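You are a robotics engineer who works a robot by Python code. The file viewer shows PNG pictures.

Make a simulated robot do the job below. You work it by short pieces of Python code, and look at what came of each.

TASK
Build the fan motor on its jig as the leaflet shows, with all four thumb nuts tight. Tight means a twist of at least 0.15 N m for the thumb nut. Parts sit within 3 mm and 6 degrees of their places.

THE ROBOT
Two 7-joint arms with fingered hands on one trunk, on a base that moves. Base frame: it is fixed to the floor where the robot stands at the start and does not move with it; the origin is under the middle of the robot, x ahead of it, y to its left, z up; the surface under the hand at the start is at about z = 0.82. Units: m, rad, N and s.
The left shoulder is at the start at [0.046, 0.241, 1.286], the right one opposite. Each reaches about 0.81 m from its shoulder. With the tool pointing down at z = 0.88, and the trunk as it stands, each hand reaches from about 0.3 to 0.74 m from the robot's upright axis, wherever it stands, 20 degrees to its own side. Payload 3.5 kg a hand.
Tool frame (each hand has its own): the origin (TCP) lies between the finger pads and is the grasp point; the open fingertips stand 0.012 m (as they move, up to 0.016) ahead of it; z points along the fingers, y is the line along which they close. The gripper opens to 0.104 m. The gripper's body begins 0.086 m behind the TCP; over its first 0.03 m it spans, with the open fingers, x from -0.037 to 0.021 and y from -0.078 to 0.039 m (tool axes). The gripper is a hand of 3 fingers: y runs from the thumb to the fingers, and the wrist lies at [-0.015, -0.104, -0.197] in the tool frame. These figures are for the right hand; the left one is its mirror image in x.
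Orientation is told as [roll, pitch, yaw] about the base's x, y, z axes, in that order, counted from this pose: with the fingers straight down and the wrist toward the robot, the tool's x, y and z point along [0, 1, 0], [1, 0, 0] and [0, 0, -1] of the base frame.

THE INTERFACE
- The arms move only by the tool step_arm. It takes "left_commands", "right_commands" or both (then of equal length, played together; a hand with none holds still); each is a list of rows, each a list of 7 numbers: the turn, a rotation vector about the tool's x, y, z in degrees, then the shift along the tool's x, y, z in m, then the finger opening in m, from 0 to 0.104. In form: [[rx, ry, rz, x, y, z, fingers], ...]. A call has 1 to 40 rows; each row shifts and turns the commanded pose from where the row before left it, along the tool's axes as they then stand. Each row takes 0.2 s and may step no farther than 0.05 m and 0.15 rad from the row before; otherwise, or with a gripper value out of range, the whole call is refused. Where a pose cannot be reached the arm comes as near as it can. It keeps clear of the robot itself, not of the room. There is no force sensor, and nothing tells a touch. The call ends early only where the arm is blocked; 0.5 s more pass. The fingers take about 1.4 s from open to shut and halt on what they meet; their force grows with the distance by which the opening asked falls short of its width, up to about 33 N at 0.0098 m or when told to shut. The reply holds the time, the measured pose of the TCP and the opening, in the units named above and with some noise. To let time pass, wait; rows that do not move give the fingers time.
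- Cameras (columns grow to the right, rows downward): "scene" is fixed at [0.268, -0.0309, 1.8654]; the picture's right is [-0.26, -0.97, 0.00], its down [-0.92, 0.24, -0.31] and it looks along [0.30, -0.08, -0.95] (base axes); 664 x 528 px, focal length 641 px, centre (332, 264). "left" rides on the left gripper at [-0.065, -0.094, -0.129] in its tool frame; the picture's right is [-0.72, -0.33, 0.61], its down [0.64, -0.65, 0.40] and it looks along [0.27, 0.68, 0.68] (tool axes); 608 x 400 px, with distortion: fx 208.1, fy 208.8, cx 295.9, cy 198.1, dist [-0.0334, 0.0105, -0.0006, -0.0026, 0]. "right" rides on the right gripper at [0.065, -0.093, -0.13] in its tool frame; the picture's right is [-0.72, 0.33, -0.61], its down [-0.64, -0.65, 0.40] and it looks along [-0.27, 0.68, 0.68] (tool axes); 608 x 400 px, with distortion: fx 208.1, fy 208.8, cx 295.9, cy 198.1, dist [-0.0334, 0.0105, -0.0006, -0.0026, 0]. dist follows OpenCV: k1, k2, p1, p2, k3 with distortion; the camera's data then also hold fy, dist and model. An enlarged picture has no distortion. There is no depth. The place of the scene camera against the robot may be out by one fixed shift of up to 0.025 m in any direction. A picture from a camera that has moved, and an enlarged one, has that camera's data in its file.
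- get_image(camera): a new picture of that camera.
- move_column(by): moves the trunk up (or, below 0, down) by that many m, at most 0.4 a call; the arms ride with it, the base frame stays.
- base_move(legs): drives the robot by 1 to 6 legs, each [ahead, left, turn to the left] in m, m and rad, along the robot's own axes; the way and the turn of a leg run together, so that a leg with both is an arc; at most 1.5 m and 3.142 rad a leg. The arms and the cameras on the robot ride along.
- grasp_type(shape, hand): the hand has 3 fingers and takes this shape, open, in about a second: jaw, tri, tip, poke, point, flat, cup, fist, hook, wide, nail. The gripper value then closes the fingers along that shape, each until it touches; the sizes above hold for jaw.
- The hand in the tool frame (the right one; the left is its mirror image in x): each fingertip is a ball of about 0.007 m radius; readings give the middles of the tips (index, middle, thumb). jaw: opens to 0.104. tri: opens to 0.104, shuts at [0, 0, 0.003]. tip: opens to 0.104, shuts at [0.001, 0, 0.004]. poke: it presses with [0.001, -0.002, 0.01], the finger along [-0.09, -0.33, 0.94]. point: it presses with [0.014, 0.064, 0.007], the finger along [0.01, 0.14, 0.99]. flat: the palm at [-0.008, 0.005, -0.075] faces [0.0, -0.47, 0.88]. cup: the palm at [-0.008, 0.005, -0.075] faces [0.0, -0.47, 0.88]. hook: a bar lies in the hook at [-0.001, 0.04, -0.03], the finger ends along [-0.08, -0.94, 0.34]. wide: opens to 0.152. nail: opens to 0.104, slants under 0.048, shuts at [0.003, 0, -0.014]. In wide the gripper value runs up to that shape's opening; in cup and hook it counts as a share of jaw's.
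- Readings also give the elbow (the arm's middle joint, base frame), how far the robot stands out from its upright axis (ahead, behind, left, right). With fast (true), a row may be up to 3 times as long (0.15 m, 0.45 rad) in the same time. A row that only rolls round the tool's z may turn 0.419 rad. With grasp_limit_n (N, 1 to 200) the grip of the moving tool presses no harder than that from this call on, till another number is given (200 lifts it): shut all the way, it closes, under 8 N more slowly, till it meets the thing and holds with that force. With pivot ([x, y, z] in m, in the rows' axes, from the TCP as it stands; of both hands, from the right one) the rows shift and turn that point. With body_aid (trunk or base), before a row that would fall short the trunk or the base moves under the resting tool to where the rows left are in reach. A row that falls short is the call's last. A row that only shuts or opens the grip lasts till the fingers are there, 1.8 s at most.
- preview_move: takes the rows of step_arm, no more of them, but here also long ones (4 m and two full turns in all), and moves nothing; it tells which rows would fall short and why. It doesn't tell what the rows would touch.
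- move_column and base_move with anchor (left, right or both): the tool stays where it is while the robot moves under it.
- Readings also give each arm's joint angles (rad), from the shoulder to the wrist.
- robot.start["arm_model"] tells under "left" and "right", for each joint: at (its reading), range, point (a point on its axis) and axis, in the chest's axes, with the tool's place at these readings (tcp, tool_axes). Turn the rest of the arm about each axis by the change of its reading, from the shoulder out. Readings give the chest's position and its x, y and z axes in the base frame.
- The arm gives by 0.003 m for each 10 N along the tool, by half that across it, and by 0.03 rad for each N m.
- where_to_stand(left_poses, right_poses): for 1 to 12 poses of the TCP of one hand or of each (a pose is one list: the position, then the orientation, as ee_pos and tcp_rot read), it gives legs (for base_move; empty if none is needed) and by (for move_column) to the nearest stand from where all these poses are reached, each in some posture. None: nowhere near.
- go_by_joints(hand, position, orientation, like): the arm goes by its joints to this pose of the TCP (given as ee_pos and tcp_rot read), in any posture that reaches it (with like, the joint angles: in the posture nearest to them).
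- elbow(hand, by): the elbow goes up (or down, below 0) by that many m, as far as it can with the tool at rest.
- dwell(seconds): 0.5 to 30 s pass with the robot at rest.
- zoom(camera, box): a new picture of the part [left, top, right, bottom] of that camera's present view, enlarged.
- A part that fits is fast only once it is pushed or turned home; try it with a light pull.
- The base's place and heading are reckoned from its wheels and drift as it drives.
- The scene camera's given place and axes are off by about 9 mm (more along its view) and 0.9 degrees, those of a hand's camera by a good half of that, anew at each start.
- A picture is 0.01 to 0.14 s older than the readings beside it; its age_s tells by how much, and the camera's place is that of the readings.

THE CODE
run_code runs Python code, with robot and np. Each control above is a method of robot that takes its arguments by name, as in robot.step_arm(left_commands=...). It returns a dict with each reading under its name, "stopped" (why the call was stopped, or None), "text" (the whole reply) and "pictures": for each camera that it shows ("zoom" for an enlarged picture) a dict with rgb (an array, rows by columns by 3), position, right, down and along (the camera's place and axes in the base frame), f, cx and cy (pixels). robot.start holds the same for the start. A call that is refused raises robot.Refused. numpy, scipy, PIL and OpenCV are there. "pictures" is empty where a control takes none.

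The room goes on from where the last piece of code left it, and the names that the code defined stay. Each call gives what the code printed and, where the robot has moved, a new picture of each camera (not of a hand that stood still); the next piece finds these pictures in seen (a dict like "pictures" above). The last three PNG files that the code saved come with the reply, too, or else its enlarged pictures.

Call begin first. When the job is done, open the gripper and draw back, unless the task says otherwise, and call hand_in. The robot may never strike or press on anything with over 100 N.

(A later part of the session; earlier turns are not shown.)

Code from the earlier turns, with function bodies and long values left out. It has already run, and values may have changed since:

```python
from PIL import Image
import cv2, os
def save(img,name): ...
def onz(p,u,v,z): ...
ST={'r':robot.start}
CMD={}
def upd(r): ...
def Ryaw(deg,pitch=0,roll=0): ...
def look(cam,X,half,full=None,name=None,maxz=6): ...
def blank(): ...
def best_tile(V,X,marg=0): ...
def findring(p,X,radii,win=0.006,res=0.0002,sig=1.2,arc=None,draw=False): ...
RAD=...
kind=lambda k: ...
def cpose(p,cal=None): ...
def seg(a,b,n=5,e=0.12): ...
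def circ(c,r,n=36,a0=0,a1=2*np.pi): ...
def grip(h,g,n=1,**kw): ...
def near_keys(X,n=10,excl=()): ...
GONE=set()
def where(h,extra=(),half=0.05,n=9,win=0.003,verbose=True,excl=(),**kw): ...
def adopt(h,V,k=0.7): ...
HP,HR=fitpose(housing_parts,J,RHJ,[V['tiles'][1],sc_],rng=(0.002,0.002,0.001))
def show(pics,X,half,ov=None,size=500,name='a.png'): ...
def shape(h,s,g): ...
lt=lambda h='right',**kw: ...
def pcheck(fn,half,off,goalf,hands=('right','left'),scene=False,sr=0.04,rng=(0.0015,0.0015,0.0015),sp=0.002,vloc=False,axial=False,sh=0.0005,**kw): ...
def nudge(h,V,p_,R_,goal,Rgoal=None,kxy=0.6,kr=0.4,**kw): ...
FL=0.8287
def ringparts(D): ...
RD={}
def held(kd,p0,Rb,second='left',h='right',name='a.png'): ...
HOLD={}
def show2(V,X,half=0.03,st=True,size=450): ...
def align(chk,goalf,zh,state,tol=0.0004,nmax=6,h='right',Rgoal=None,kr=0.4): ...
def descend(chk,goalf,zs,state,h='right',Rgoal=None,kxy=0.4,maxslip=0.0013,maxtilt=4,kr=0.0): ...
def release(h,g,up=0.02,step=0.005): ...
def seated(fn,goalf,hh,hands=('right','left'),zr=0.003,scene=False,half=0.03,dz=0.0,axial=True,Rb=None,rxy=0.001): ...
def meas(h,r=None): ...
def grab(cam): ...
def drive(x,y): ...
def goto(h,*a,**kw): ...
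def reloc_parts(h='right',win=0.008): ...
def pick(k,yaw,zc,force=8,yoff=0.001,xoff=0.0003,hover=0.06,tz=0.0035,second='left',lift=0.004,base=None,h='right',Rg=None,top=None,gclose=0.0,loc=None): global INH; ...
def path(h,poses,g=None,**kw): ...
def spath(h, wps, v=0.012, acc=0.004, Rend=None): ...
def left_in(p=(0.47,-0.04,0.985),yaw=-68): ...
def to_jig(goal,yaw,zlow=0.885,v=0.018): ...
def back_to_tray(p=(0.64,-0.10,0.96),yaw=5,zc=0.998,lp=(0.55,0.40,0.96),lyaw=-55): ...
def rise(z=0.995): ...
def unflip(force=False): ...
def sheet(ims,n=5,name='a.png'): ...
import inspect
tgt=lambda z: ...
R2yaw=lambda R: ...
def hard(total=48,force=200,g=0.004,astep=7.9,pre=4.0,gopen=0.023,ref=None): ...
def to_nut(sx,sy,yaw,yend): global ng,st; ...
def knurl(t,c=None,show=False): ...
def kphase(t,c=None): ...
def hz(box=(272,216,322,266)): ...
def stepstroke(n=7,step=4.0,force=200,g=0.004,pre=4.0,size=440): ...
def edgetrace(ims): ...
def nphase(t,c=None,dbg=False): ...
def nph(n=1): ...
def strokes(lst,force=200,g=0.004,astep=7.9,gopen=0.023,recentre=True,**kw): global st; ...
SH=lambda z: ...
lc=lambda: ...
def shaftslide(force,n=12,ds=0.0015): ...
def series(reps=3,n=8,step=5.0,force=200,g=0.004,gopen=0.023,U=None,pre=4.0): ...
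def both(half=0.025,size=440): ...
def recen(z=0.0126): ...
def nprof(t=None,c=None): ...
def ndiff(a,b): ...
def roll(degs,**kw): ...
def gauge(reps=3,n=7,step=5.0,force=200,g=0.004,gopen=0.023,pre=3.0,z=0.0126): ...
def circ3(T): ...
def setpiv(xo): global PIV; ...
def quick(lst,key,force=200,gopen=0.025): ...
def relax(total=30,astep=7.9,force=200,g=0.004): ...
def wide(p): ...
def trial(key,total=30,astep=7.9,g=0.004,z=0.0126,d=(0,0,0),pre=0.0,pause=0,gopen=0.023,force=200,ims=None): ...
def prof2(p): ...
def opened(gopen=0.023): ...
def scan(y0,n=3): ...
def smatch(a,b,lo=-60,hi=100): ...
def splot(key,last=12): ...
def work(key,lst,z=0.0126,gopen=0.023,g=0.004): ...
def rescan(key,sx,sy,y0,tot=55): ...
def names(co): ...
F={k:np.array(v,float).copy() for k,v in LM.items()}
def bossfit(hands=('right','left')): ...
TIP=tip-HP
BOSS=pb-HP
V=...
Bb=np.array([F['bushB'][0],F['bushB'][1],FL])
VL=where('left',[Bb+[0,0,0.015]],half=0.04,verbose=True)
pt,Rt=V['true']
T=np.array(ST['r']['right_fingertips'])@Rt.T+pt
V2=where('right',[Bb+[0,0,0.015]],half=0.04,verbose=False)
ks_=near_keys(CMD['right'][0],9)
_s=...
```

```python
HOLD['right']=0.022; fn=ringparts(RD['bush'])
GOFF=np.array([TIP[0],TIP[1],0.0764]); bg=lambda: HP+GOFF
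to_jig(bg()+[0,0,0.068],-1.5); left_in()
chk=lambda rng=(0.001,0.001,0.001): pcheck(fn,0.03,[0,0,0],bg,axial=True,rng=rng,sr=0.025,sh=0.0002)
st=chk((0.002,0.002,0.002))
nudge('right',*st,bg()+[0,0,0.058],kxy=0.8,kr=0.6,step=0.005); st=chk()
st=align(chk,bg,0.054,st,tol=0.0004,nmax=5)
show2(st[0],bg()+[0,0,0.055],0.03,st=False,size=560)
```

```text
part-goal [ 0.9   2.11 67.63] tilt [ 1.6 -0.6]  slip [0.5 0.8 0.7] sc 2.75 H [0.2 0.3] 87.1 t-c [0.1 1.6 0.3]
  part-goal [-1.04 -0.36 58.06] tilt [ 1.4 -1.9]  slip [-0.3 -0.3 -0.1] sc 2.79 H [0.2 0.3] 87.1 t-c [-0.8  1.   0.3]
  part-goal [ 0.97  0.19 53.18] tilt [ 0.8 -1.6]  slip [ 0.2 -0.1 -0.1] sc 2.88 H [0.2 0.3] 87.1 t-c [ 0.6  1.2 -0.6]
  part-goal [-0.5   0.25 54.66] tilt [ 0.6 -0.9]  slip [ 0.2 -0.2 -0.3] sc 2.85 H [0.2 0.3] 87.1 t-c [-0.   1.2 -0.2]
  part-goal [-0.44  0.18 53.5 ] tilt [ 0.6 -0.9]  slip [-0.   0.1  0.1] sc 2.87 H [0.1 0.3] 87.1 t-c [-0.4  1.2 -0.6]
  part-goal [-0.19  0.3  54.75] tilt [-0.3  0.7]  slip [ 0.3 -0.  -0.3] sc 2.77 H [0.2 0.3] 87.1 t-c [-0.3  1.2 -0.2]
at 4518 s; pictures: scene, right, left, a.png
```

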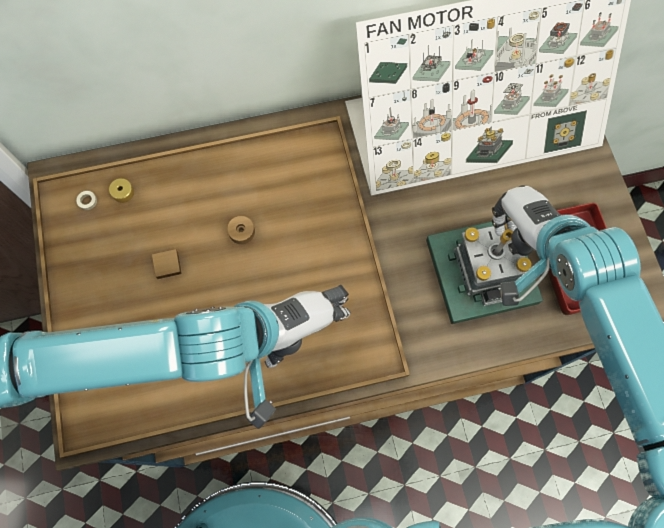

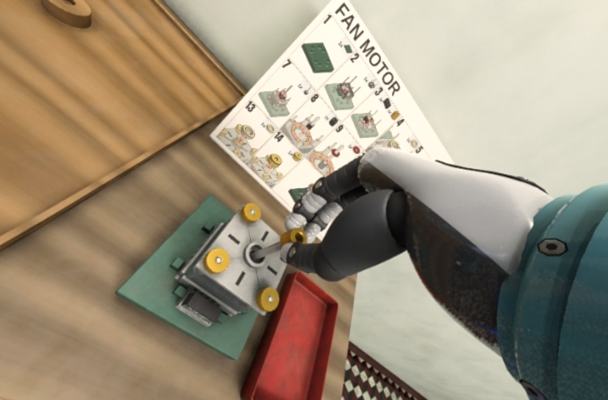

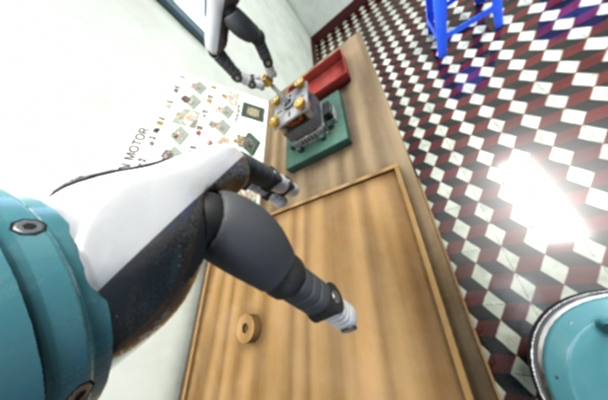

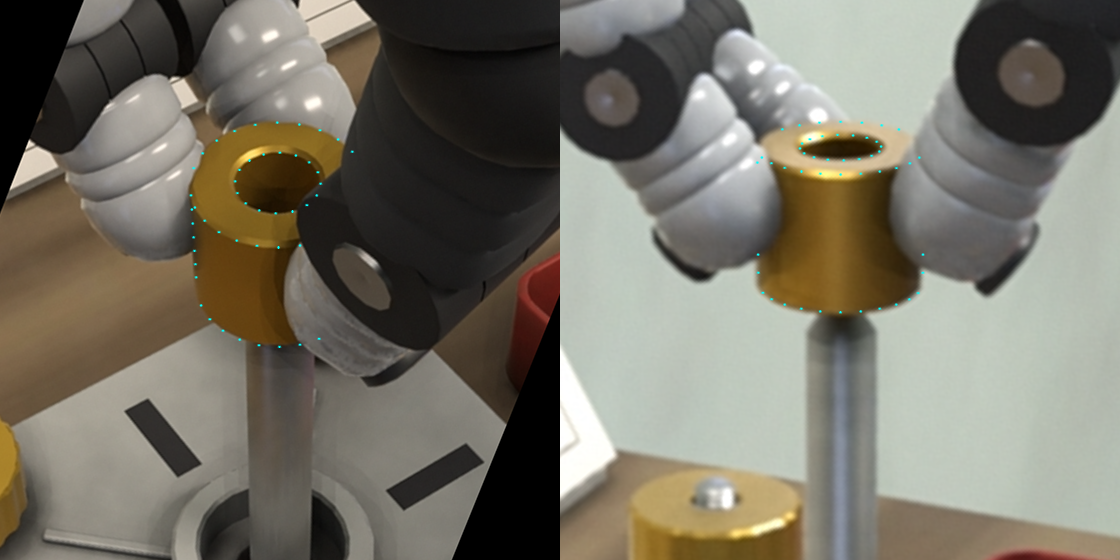

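```python
st,ok=descend(chk,bg,[0.052,0.0495,0.047,0.044,0.040,0.035],st,maxslip=0.0015)
if ok:
    GOFF=np.array([BOSS[0],0.5*(BOSS[1]+TIP[1]),0.0764]); st,ok=descend(chk,bg,[0.029,0.023,0.017],st,maxslip=0.0015)
if ok:
    GOFF=np.array([BOSS[0],BOSS[1]-0.0001,0.0764]); st,ok=descend(chk,bg,[0.012,0.009],st,maxslip=0.0015,kxy=0.6)
print(ok); show2(st[0],st[1]+[0,0,0.005],0.03,st=False,size=560)
```

```text
part-goal [ 1.15 -0.08 52.53] tilt [-0.6  1. ]  slip [-0.1  0.5  0.2] sc 2.80 H [0.2 0.3] 87.2 t-c [0.5 1.  0.6]
  part-goal [ 0.45  1.18 48.9 ] tilt [-0.5  1. ]  slip [ 0.1 -0.1 -0.2] sc 2.85 H [0.2 0.3] 87.1 t-c [ 0.3  2.1 -0.2]
  part-goal [ 0.31  0.07 47.7 ] tilt [-0.6  0.9]  slip [0.  0.1 0.1] sc 2.95 H [0.1 0.3] 87.1 t-c [0.2 1.4 0.6]
  part-goal [ 0.19 -0.36 43.14] tilt [-0.2  1.2]  slip [-0.4  0.   0.1] sc 2.90 H [0.1 0.3] 87.1 t-c [ 0.2  1.4 -0.2]
  part-goal [-0.11 -0.85 40.94] tilt [ 0.2 -0.3]  slip [ 0.3 -0.2 -0.3] sc 2.74 H [0.2 0.3] 87.1 t-c [0.2 0.5 0.4]
  part-goal [-0.97 -0.53 34.39] tilt [0.2 0.2]  slip [-0.4  0.3  0.4] sc 2.47 H [0.2 0.3] 87.1 t-c [-1.   0.9  0.2]
  part-goal [ 0.44 -1.1  28.58] tilt [0.4 0.9]  slip [-0.2  0.  -0. ] sc 1.94 H [0.1 0.3] 87.1 t-c [-0.1  0.7 -0.3]
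  part-goal [ 0.67 -0.73 23.61] tilt [0.4 0.7]  slip [-0.1 -0.   0.1] sc 1.85 H [0.2 0.3] 87.1 t-c [0.4 0.7 0.4]
  part-goal [-0.22 -0.42 16.82] tilt [0.4 0.5]  slip [ 0.2 -0.3 -0.3] sc 1.95 H [0.1 0.3] 87.1 t-c [-0.   0.5 -0.1]
  part-goal [-0.7   0.26 12.05] tilt [-0.2  0.4]  slip [ 0.4 -0.2 -0. ] sc 1.98 H [0.1 0.3] 87.0 t-c [-0.5  0.7 -0. ]
  part-goal [ 0.48 -0.03  9.05] tilt [-0.6  1.4]  slip [-0.6  0.3  0.2] sc 2.03 H [0.1 0.3] 87.0 t-c [-0.   1.2  0.2]
True
at 4533 s; pictures: scene, right, a.png
```

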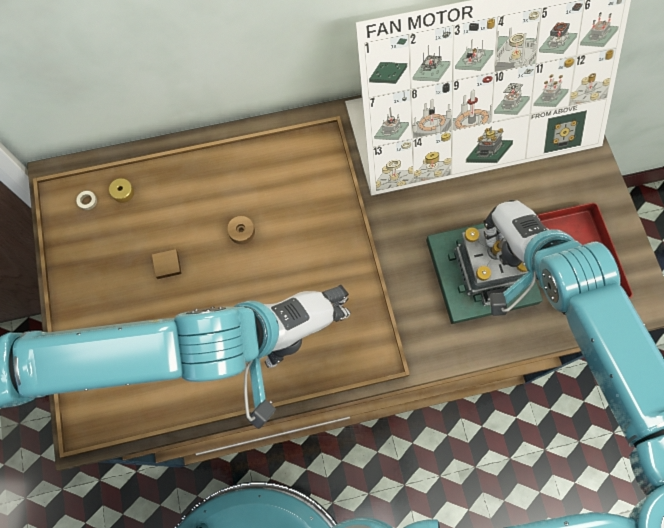

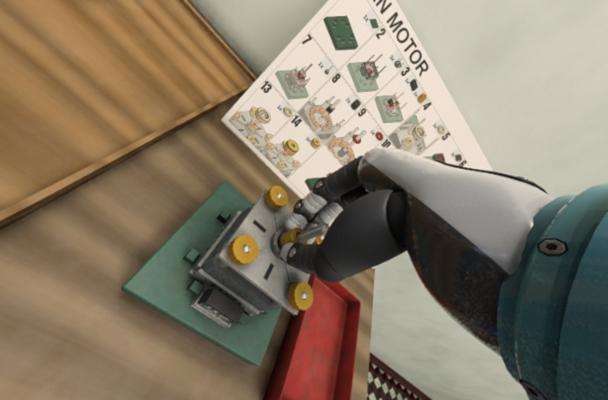

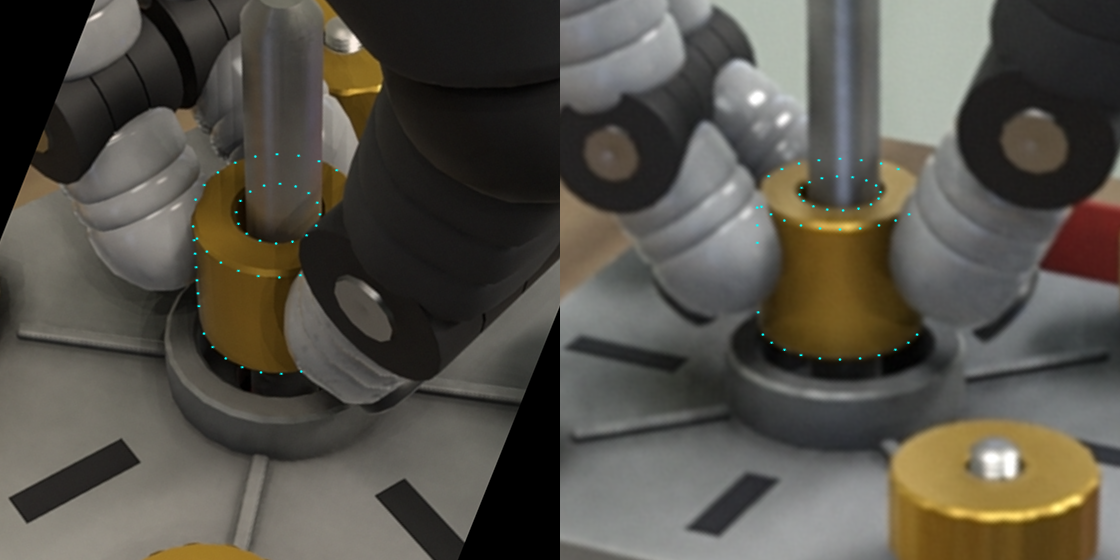

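```python
st=align(chk,bg,0.0075,st,tol=0.00035,nmax=4,kr=0.0)
st,ok=descend(chk,bg,[0.0058,0.0042,0.003],st,maxslip=0.0012,kxy=0.4)
print(ok); show2(st[0],st[1]+[0,0,0.005],0.03,st=False,size=560)
```

```text
part-goal [ 0.42 -0.01  7.58] tilt [-0.7  1.7]  slip [ 0.1 -0.1 -0.3] sc 1.92 H [0.1 0.3] 87.0 t-c [0.3 1.1 0. ]
  part-goal [ 0.44 -0.04  7.65] tilt [-0.9  1.9]  slip [ 0.1 -0.1 -0.2] sc 1.92 H [0.1 0.3] 87.0 t-c [ 0.6  1.  -0. ]
  part-goal [-0.47  0.06  7.58] tilt [-0.7  2. ]  slip [-0.1  0.1  0.1] sc 1.93 H [0.1 0.3] 87.0 t-c [-0.1  1.1  0.1]
  part-goal [ 0.38 -0.06  7.52] tilt [-0.5  1.7]  slip [ 0.1 -0.1 -0. ] sc 1.86 H [0.1 0.3] 86.9 t-c [0.5 1.  0.1]
  part-goal [ 0.21 -0.14  6.16] tilt [-0.3  1.5]  slip [ 0.1 -0.1 -0.2] sc 1.93 H [0.1 0.2] 86.9 t-c [0.7 0.7 0.3]
  part-goal [-0.18  0.33  4.14] tilt [0.2 1.2]  slip [ 0.1 -0.2  0.3] sc 1.66 H [0.1 0.2] 87.0 t-c [0.5 1.1 0.5]
  part-goal [-0.05  0.14  3.96] tilt [0.2 1.4]  slip [-0.   0.1  0. ] sc 1.69 H [0.2 0.3] 86.9 t-c [0.5 1.1 1.5]
True
at 4540 s; pictures: scene, right, a.png
```

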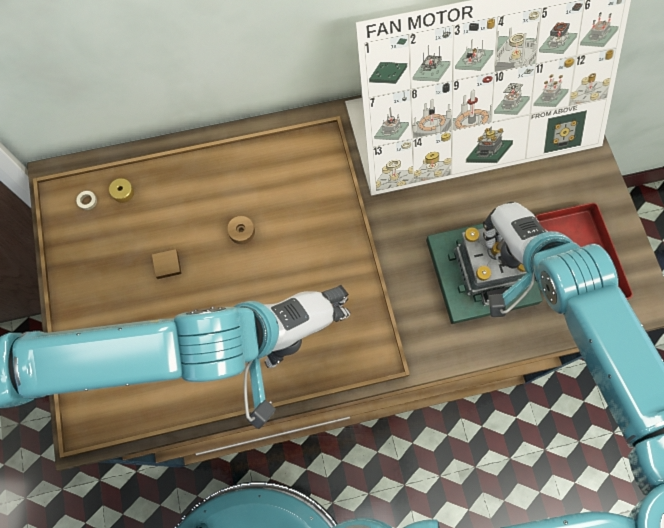

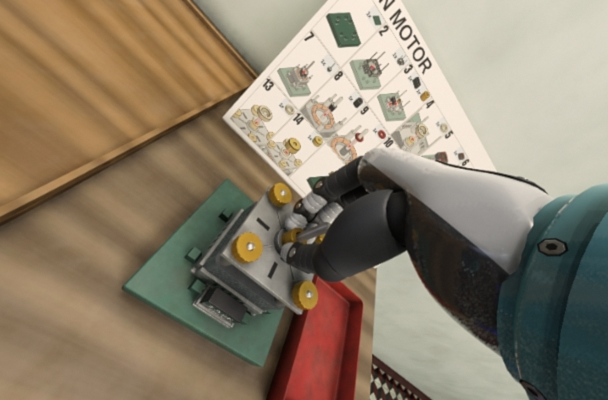

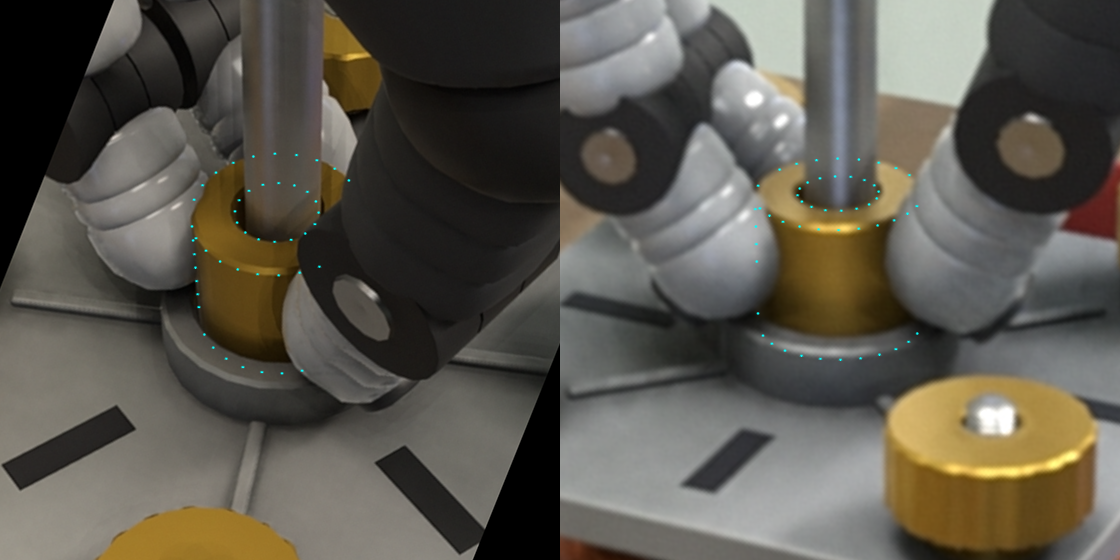

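```python
goto('right',CMD['right'][0]+[0,0,0.0008],verbose=False)
release('right',0.022,up=0.016)
def bush_top(o):
    a=np.arctan2(o[1],o[0]); n=np.array([-np.sin(a),np.cos(a),0]); h=0.0153
    return [circ([0,0,h],0.0088,6,a+np.pi-1.45,a+np.pi-0.6),circ([0,0,h],0.0088,6,a+np.pi+0.6,a+np.pi+1.45),circ([0,0,h],0.0089,11,a-1.3,a+1.3),circ([0,0,h],0.0045,9,a-1.5,a+1.5)]+[seg(s*0.0088*n+[0,0,0.008],s*0.0088*n+[0,0,h-0.001],5,0.05) for s in (-1,1)]
st=seated(bush_top,bg,0.012,zr=0.004,dz=0.001); show2(st[0],st[1]+[0,0,0.01],0.03,st=False,size=560)
```

```text
seated [-0.22  0.46  0.38] tilt [-0.4 -0.6] sc 2.37 H [0.1 0.3] 87.1
at 4544 s; pictures: scene, right, a.png
```

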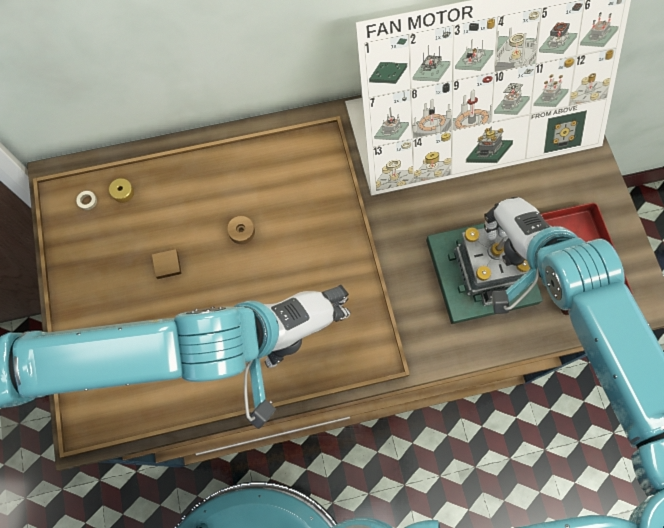

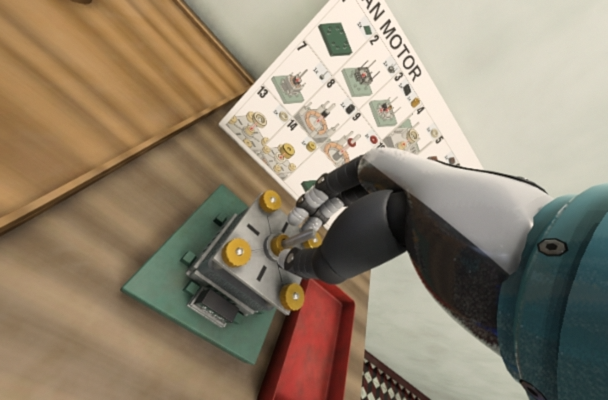

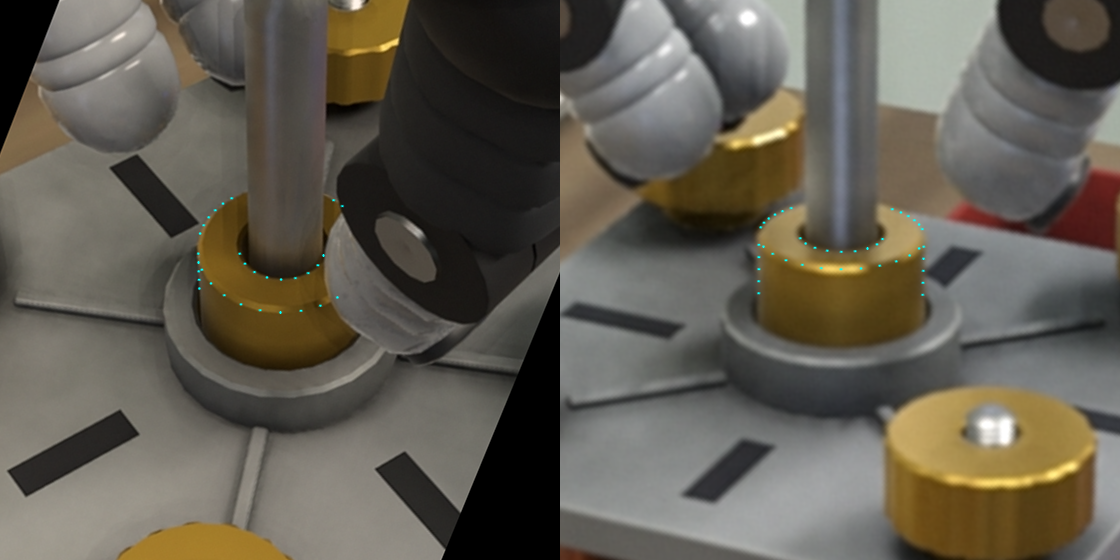

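```python
rise(1.0); back_to_tray(p=(0.62,0.0,0.97),yaw=5,lp=(0.55,0.40,0.98),lyaw=-55); unflip()
ims=[]
for yw in (0,40):
    r=goto('left',[0.52,0.44,1.0],Ryaw(yw),verbose=False); print(r['bad']); ims.append(grab('left')['rgb'])
ims.append(grab('right')['rgb']); save(np.hstack(ims),'a.png'); print(ST['r']['stands out'],ST['r']['left_elbow'],ST['r']['robot x, y, heading'])
```

```text
False
False
[0.587, 0.24, 0.509, 0.521] [0.3826, 0.6584, 1.2085] [0.0913, 0.2113, 0.017]
at 4557 s; pictures: scene, right, left, a.png
```

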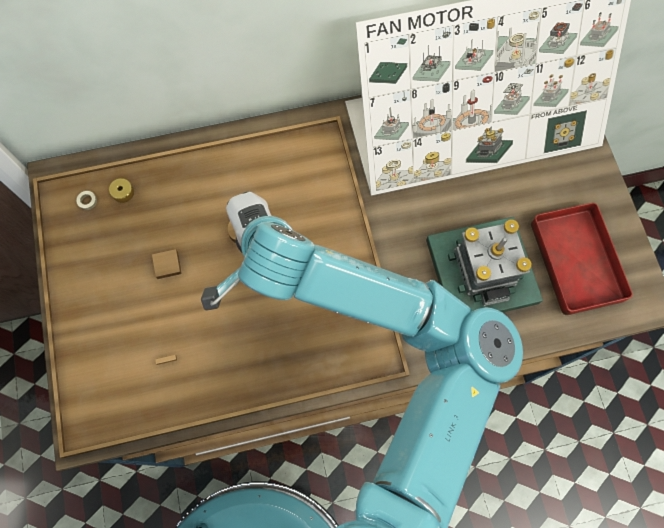

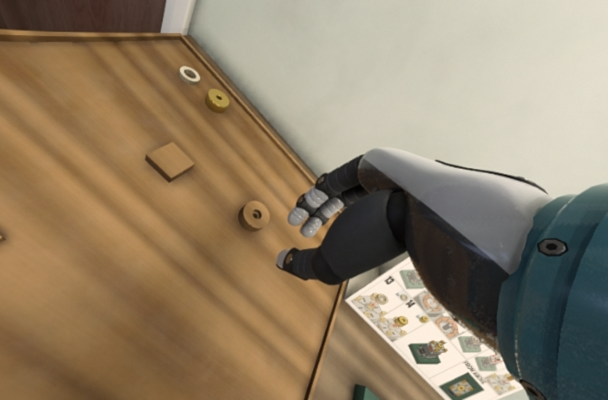

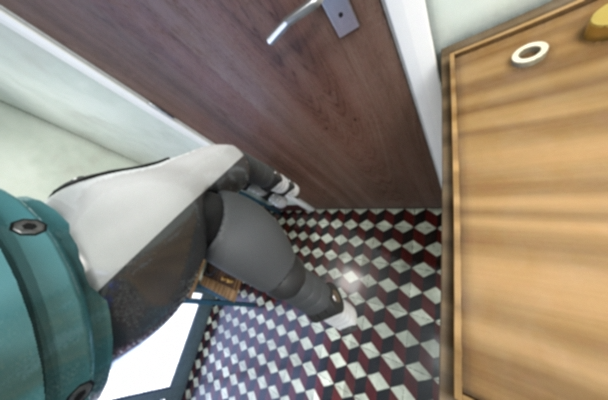

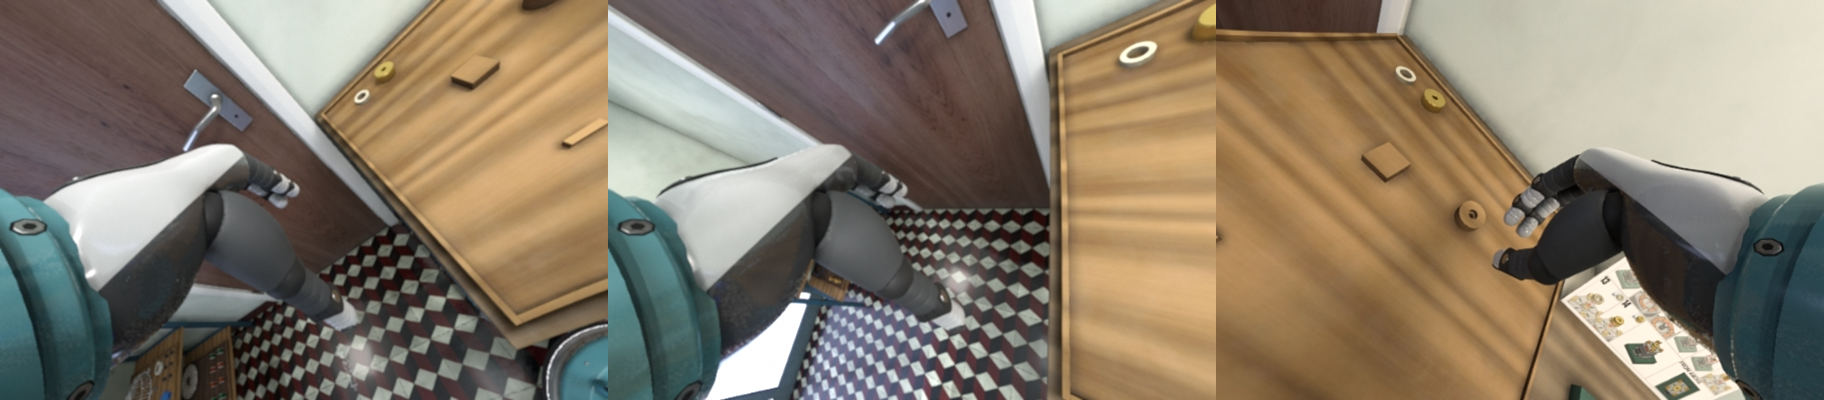

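```python
t=grab('scene'); print('table back edge',onz(t,(200,127),0.82) if False else '')
try:
    o,Rc=cpose(t)
    def gp(u,v,z): d=Rc@np.array([(u-t['cx'])/t['f'],(v-t['cy'])/t['f'],1]); return o+d*(z-o[2])/d[2]
    print('back edge',gp(100,146,0.82),'rim',gp(100,165,0.835))
except Exception as e: print(e)
goto('left',[0.56,0.22,0.93],Ryaw(-68),verbose=False); goto('right',[0.60,0.03,1.04],Ryaw(0),verbose=False)
ims=[]
for s_,gs_ in [('nail',(0.043,0.032)),('tip',(0.032,)),('tri',(0.028,))]:
    shape('right',s_,gs_[0])
    for g_ in gs_:
        grip('right',g_,3); upd(robot.dwell(seconds=0.5)); print(g_,ST['r']['right_fingertips'])
        pm,Rm=meas('right'); c=pm+Rm@[0,0,-0.008]; tl=look('left',c,0.04); P=np.array([pm+Rm@[0,y,z] for y in np.arange(-0.03,0.031,0.005) for z in (0.0,0.005,0.01)])
        show([tl],c,0.042,lambda u:P,size=800,name='tmp.png'); ims.append(np.array(Image.open('tmp.png').convert('RGB'))[200:650])
sheet(ims,2)
```

```text
table back edge 
back edge [0.9266 0.2272 0.82  ] rim [0.8805 0.229  0.835 ]
nail 0.0431 [[0.001, 0.0292, -0.0137], [-0.0086, -0.0044, -0.0472], [0.0011, -0.028, -0.0156]]
0.043 [[0.001, 0.0292, -0.0137], [-0.0086, -0.0044, -0.0472], [0.0011, -0.028, -0.0156]]
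0.032 [[0.0021, 0.0226, -0.0134], [-0.0086, -0.0044, -0.0472], [0.0018, -0.0233, -0.0153]]
tip 0.0287 [[-0.0004, 0.0228, 0.0036], [-0.0086, -0.0044, -0.0472], [0.0001, -0.0242, 0.0024]]
0.032 [[-0.0004, 0.0228, 0.0036], [-0.0086, -0.0044, -0.0472], [0.0001, -0.0242, 0.0024]]
tri 0.0279 [[0.0083, 0.0206, 0.0042], [-0.0088, 0.0211, 0.0038], [0.0001, -0.0221, 0.0034]]
0.028 [[0.0083, 0.0206, 0.0042], [-0.0088, 0.0211, 0.0038], [0.0001, -0.0221, 0.0034]]
at 4583 s; pictures: scene, right, left, tmp.png, a.png
```

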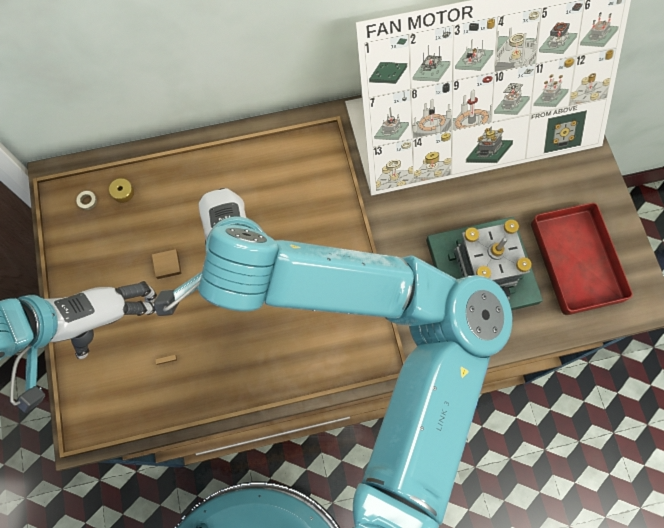

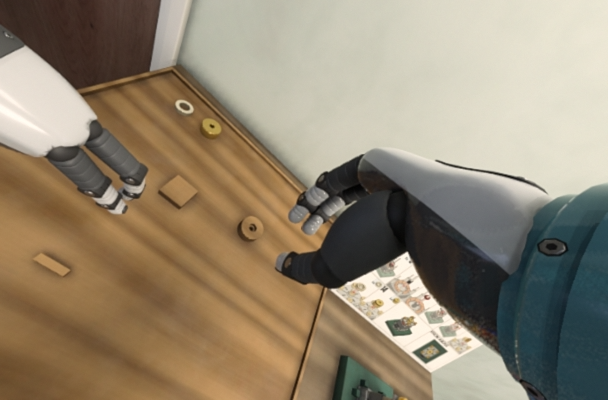

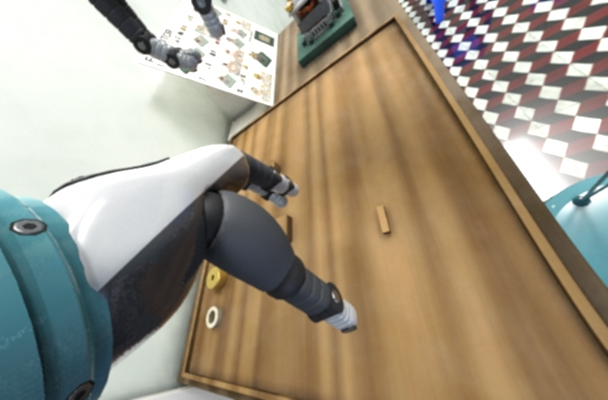

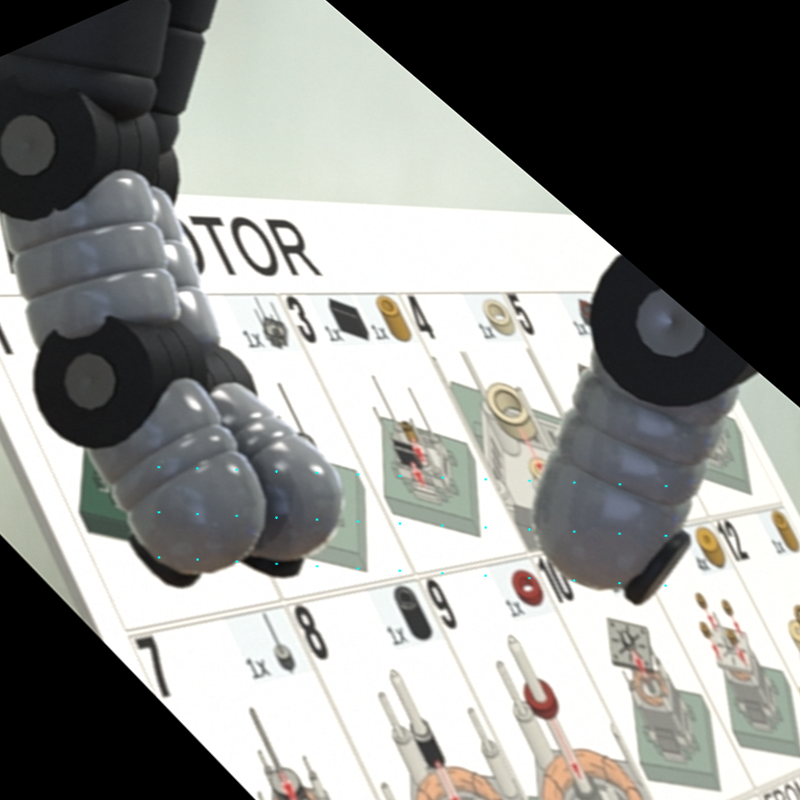

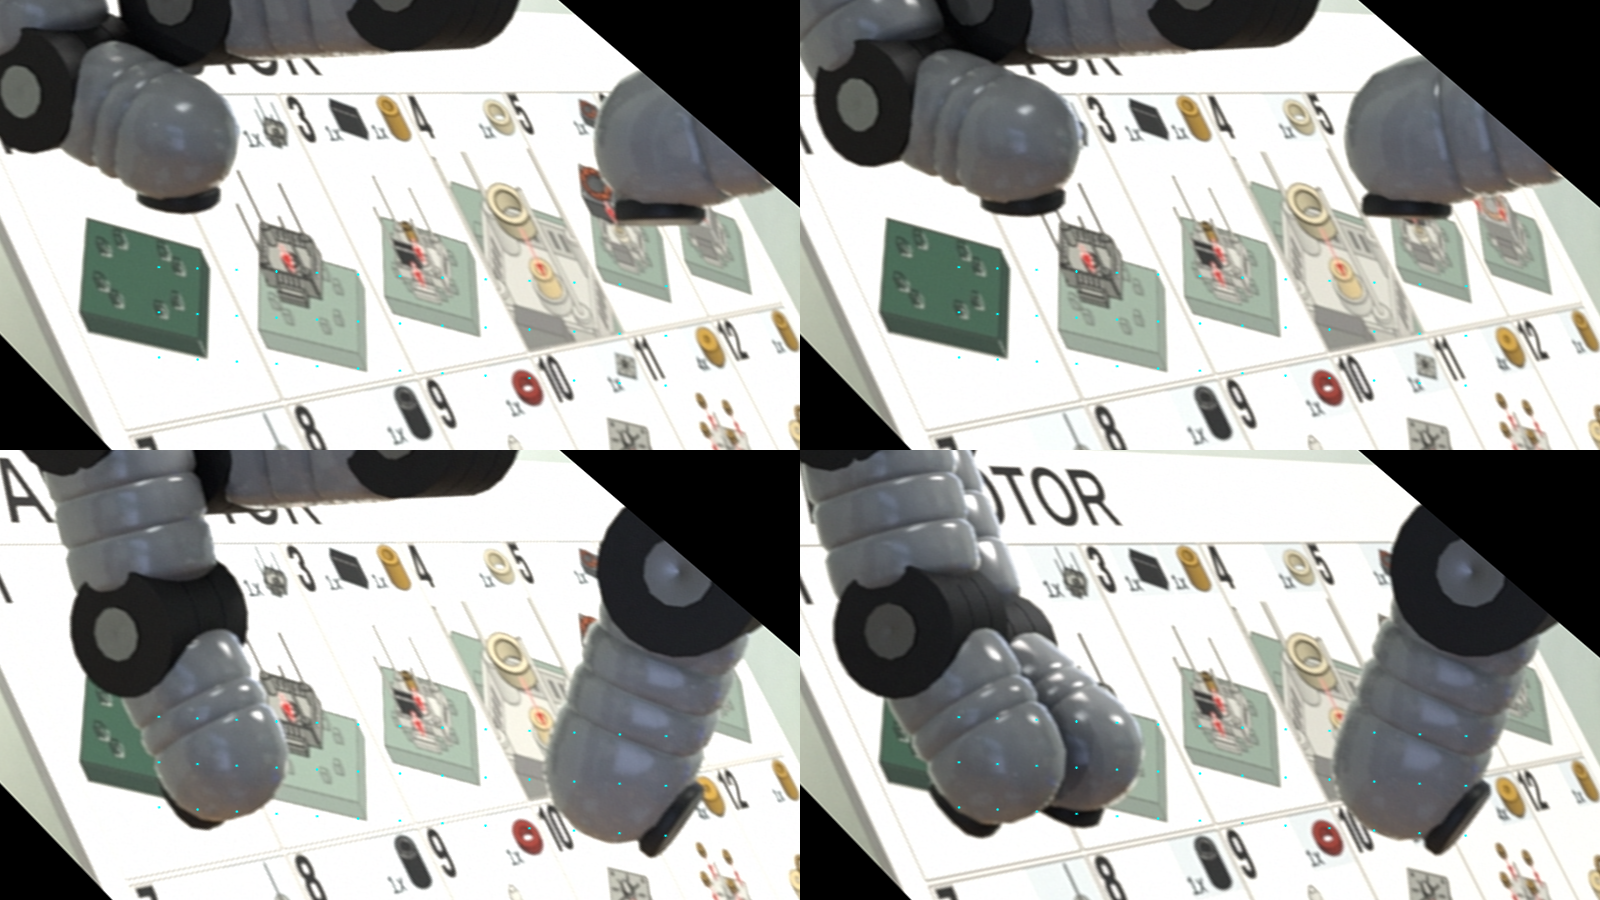

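```python
goto('left',[0.52,0.32,1.0],Ryaw(-55),verbose=False); goto('right',[0.66,0.0,0.98],Ryaw(0),verbose=False)
drive(0.09,0.385)
for h_ in CMD: CMD[h_][0],CMD[h_][1]=meas(h_)
r=goto('right',[0.72,0.13,0.95],Ryaw(0),verbose=False); print(r['bad'])
reloc_parts(); V=where('right',thr=1.5); adopt('right',V,1.0)
Bf=np.array([F['felt2'][0],F['felt2'][1],FL])
for yw in (-20,0,20): print(yw,path('right',[(Bf+[0,0,0.06],Ryaw(yw)),(Bf+[0,0,0.011],Ryaw(yw))],preview=True)[:250])
for yw in (0,-8,-90): print('jig',yw,path('right',[(np.array([0.62,0.0,1.0]),Ryaw(yw)),(HP+[0,0,0.16],Ryaw(yw)),(HP+[0,0,0.09],Ryaw(yw))],preview=True)[:250])
blank()
```

```text
base [0.0894 0.3802] heading 0.65 None []
   left read-cmd [0.9 2.6 1. ]
   right read-cmd [2.6 2.6 1.6]
False
loc 3 [ 0.11 -0.15 -0.26] [-0.3 -1.   0.8] res [0.02 0.15 0.03]
loc 3 [ 0.06  0.02 -0.07] [0.3 0.2 0.9] res [0.01 0.26 0.03]
loc 3 [-0.    0.01  0.02] [-0.   0.   0.6] res [0.02 0.04 0.33]
right true [0.7188 0.1297 0.9519] true-cmd mm [-1.2  0.4  1.9] deg [0.07 0.06 0.04]
-20 every row is in reach
right fingertips at the last pose, as now bent (base frame): [[0.847, 0.267, 0.835], [0.841, 0.25, 0.835], [0.804, 0.273, 0.836]]
0 every row is in reach
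right fingertips at the last pose, as now bent (base frame): [[0.845, 0.275, 0.835], [0.846, 0.257, 0.835], [0.803, 0.265, 0.836]]
20 every row is in reach
right fingertips at the last pose, as now bent (base frame): [[0.841, 0.281, 0.835], [0.847, 0.264, 0.835], [0.804, 0.258, 0.836]]
jig 0 every row is in reach
right fingertips at the last pose, as now bent (base frame): [[0.56, -0.335, 0.93], [0.56, -0.353, 0.93], [0.517, -0.344, 0.931]]
jig -8 every row is in reach
right fingertips at the last pose, as now bent (base frame): [[0.561, -0.338, 0.93], [0.559, -0.355, 0.93], [0.517, -0.341, 0.931]]
jig -90 every row is in reach
right fingertips at the last pose, as now bent (base frame): [[0.548, -0.365, 0.93], [0.53, -0.365, 0.93], [0.538, -0.322, 0.931]]
at 4590 s; pictures: scene, right, left, a.png
```

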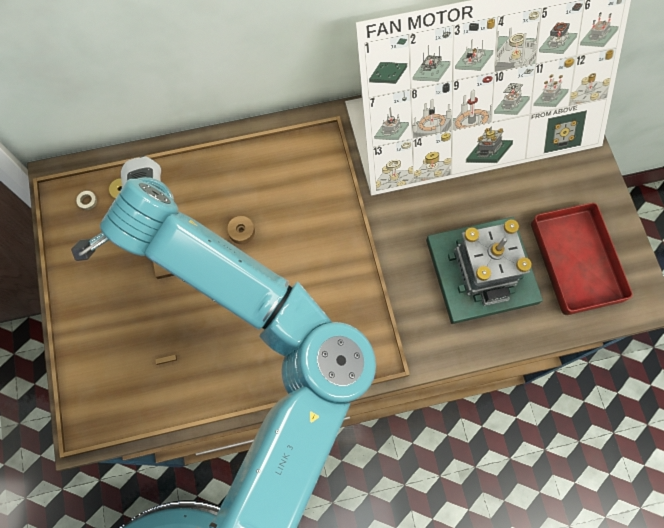

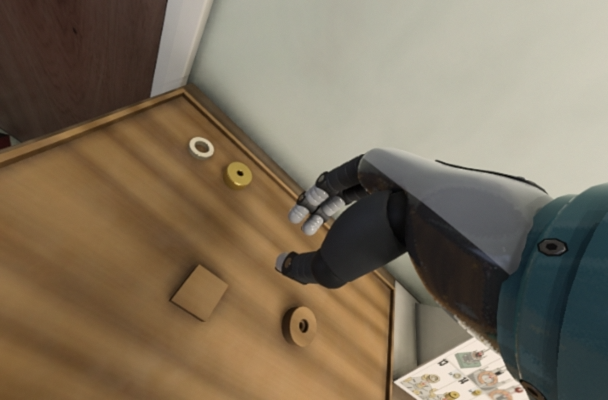

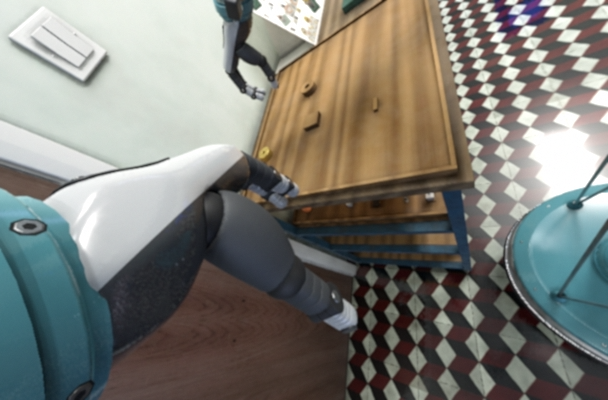

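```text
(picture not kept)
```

```python
r=goto('left',[0.69,0.56,0.94],Ryaw(-38),verbose=False); print(r['bad'])
grip('right',0.042,3,grasp_limit_n=200)
goto('right',Bf+[-0.02,0,0.10],Ryaw(0),verbose=False)
st=pick('felt2',0,0.0078,force=3,gclose=0.018,hover=0.04,yoff=0.0008,xoff=0.0,loc=lt('right',thr=1.2,sp=0.002))
```

```text
False
  servo err [-0.1 -0.6 -0.6] rot 0.22
  servo err [ 0.2 -0.2 -0.8] rot 0.22
  servo err [ 0.1 -0.1 -0.7] rot 0.20
  servo err [-0.1  0.  -0.3] rot 0.38
grip 0.0258 [[0.0086, 0.0193, 0.0047], [-0.0085, 0.0194, 0.0047], [-0.0005, -0.0195, 0.0024]]
lifted 0.0257 [[0.0086, 0.0193, 0.0047], [-0.0085, 0.0194, 0.0047], [-0.0005, -0.0195, 0.0024]]
score 2.82 [(33, 51), (41, 58)]
held [ 2.   0.8 -0.4] tilt [-1.5 -1.9] in hand [-0.5  1.6 12. ] grip 0.0257
at 4608 s; pictures: scene, right, left, a.png
```

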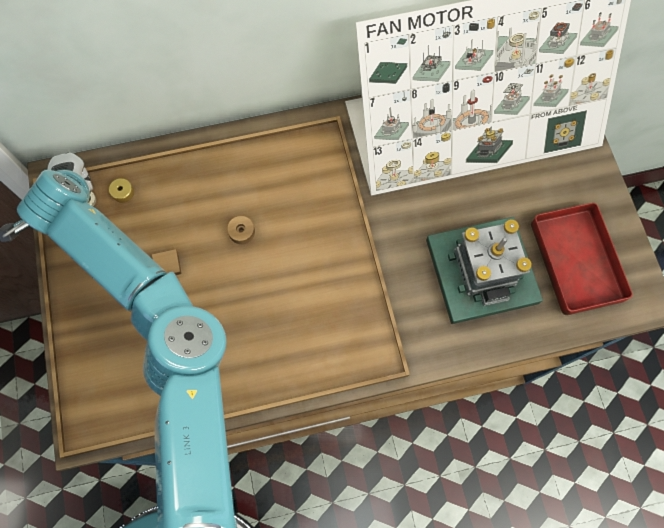

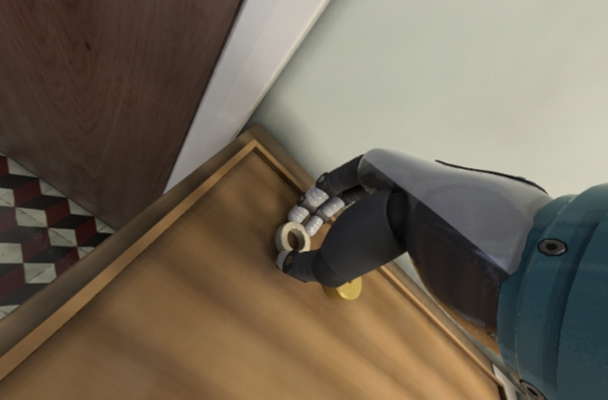

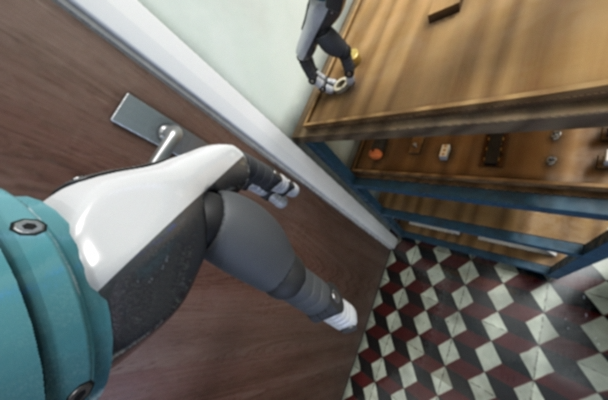

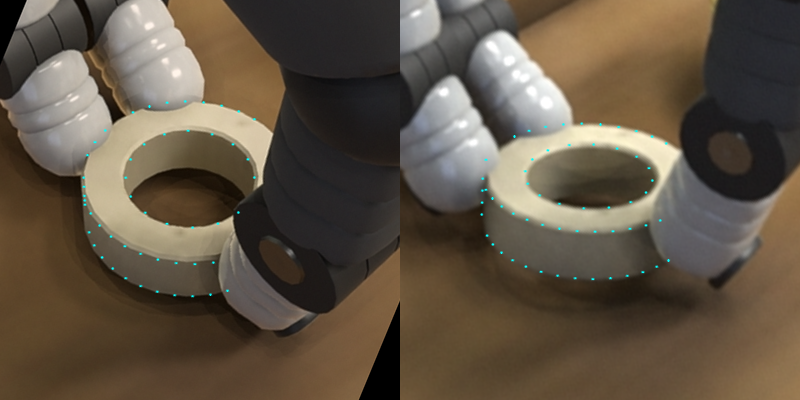

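```python
def inhand_shift(a,b,box=(150,60,420,330)):
    ga=cv2.cvtColor(a,cv2.COLOR_RGB2GRAY).astype(np.float32); gb=cv2.cvtColor(b,cv2.COLOR_RGB2GRAY).astype(np.float32); out=[]
    for (x,y,s) in box:
        m=cv2.matchTemplate(gb[y-s-15:y+s+15,x-s-15:x+s+15],ga[y-s:y+s,x-s:x+s],cv2.TM_CCOEFF_NORMED); j=np.unravel_index(m.argmax(),m.shape); out.append((j[1]-15,j[0]-15,round(float(m.max()),2)))
    return out
bx_=(268,210,324,266); ims=[hz(bx_)]
for s_ in (5,10,15):
    upd(robot.dwell(seconds=s_)); ims.append(hz(bx_)); print(ST['r']['right_grip_width'],ST['r']['right_fingertips'])
print(ims[0].shape); ims=[cv2.resize(i,(480,480),interpolation=cv2.INTER_CUBIC) for i in ims]
for i in ims[1:]: print(inhand_shift(ims[0],i,[(110,230,45),(200,190,45),(215,260,30)]))
sheet(ims,4)
```

```text
0.0264 [[0.0086, 0.0193, 0.0047], [-0.0085, 0.0194, 0.0047], [-0.0005, -0.0195, 0.0024]]
0.0249 [[0.0086, 0.0193, 0.0047], [-0.0085, 0.0194, 0.0047], [-0.0005, -0.0195, 0.0024]]
0.0249 [[0.0086, 0.0193, 0.0047], [-0.0085, 0.0194, 0.0047], [-0.0005, -0.0195, 0.0024]]
(397, 608, 3)
[(np.int64(0), np.int64(2), 0.99), (np.int64(0), np.int64(0), 1.0), (np.int64(1), np.int64(1), 1.0)]
[(np.int64(-1), np.int64(1), 0.98), (np.int64(-1), np.int64(-1), 0.99), (np.int64(-2), np.int64(0), 0.99)]
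[(np.int64(-1), np.int64(1), 0.98), (np.int64(-1), np.int64(-1), 0.99), (np.int64(-2), np.int64(0), 0.99)]
at 4638 s; pictures: scene, a.png
```

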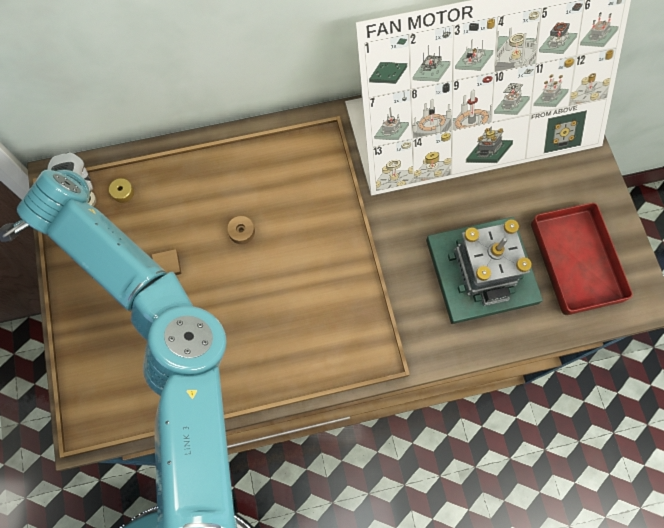

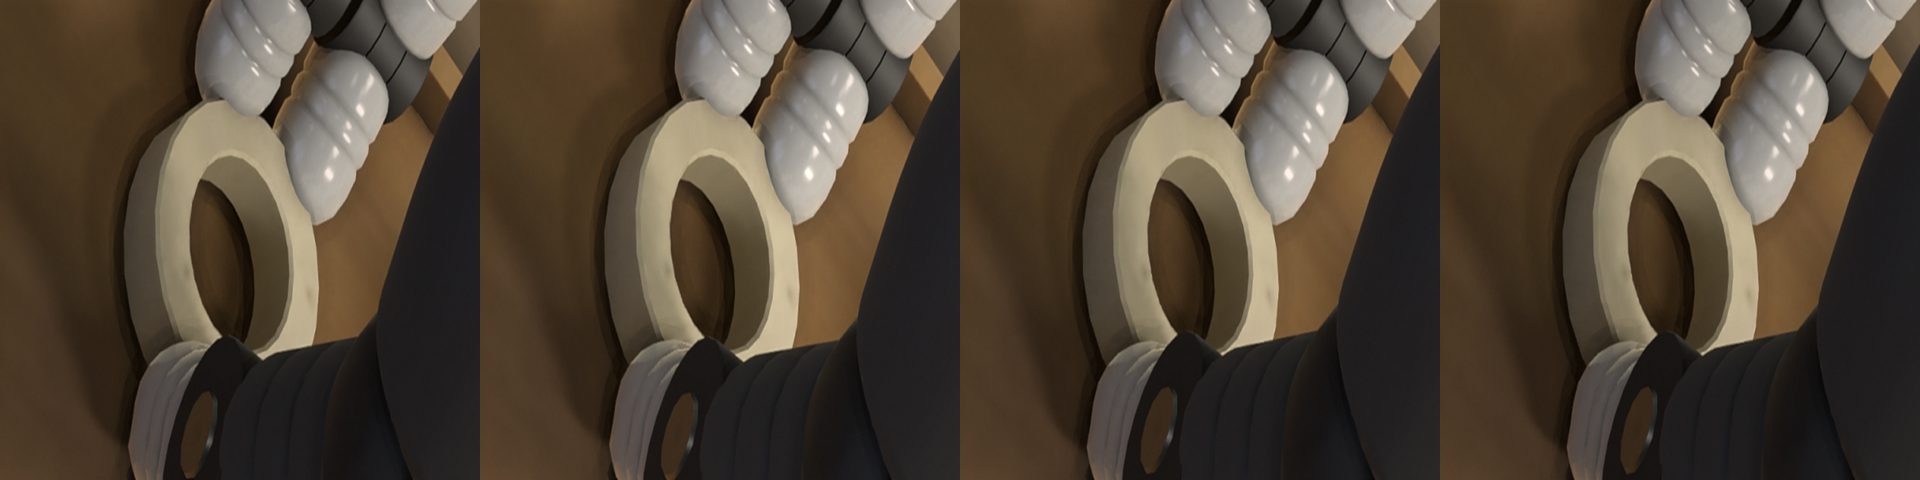

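```python
HOLD['right']=0.0355; fn=ringparts(RD['felt']); im0=ims[-1]
c=CMD['right'][0].copy()
P1_=spath('right',[[c[0],c[1],0.872]],v=0.006)
path('right',P1_)
P2_=spath('right',[[0.77,0.24,0.872],[0.76,0.10,0.872],[0.74,-0.03,0.872],[0.66,-0.10,0.872]],v=0.012)
print(len(P2_),path('right',P2_[:40],preview=True)[:200])
path('right',P2_)
im1=cv2.resize(hz(bx_),(480,480),interpolation=cv2.INTER_CUBIC); print(inhand_shift(im0,im1,[(200,190,45),(150,260,25)]),ST['r']['right_fingertips'],ST['r']['right_joint angles'])
sheet([im0,im1],2)
```

```text
39 every row is in reach
right fingertips at the last pose, as now bent (base frame): [[0.685, -0.088, 0.868], [0.686, -0.106, 0.868], [0.645, -0.097, 0.869]]
[(np.int64(0), np.int64(0), 0.96), (np.int64(-1), np.int64(-8), 0.95)] [[0.0086, 0.0193, 0.0047], [-0.0085, 0.0194, 0.0047], [-0.0005, -0.0195, 0.0024]] [1.147, 1.292, -0.991, 1.513, 1.278, -0.913, 0.227]
at 4648 s; pictures: scene, right, a.png
```

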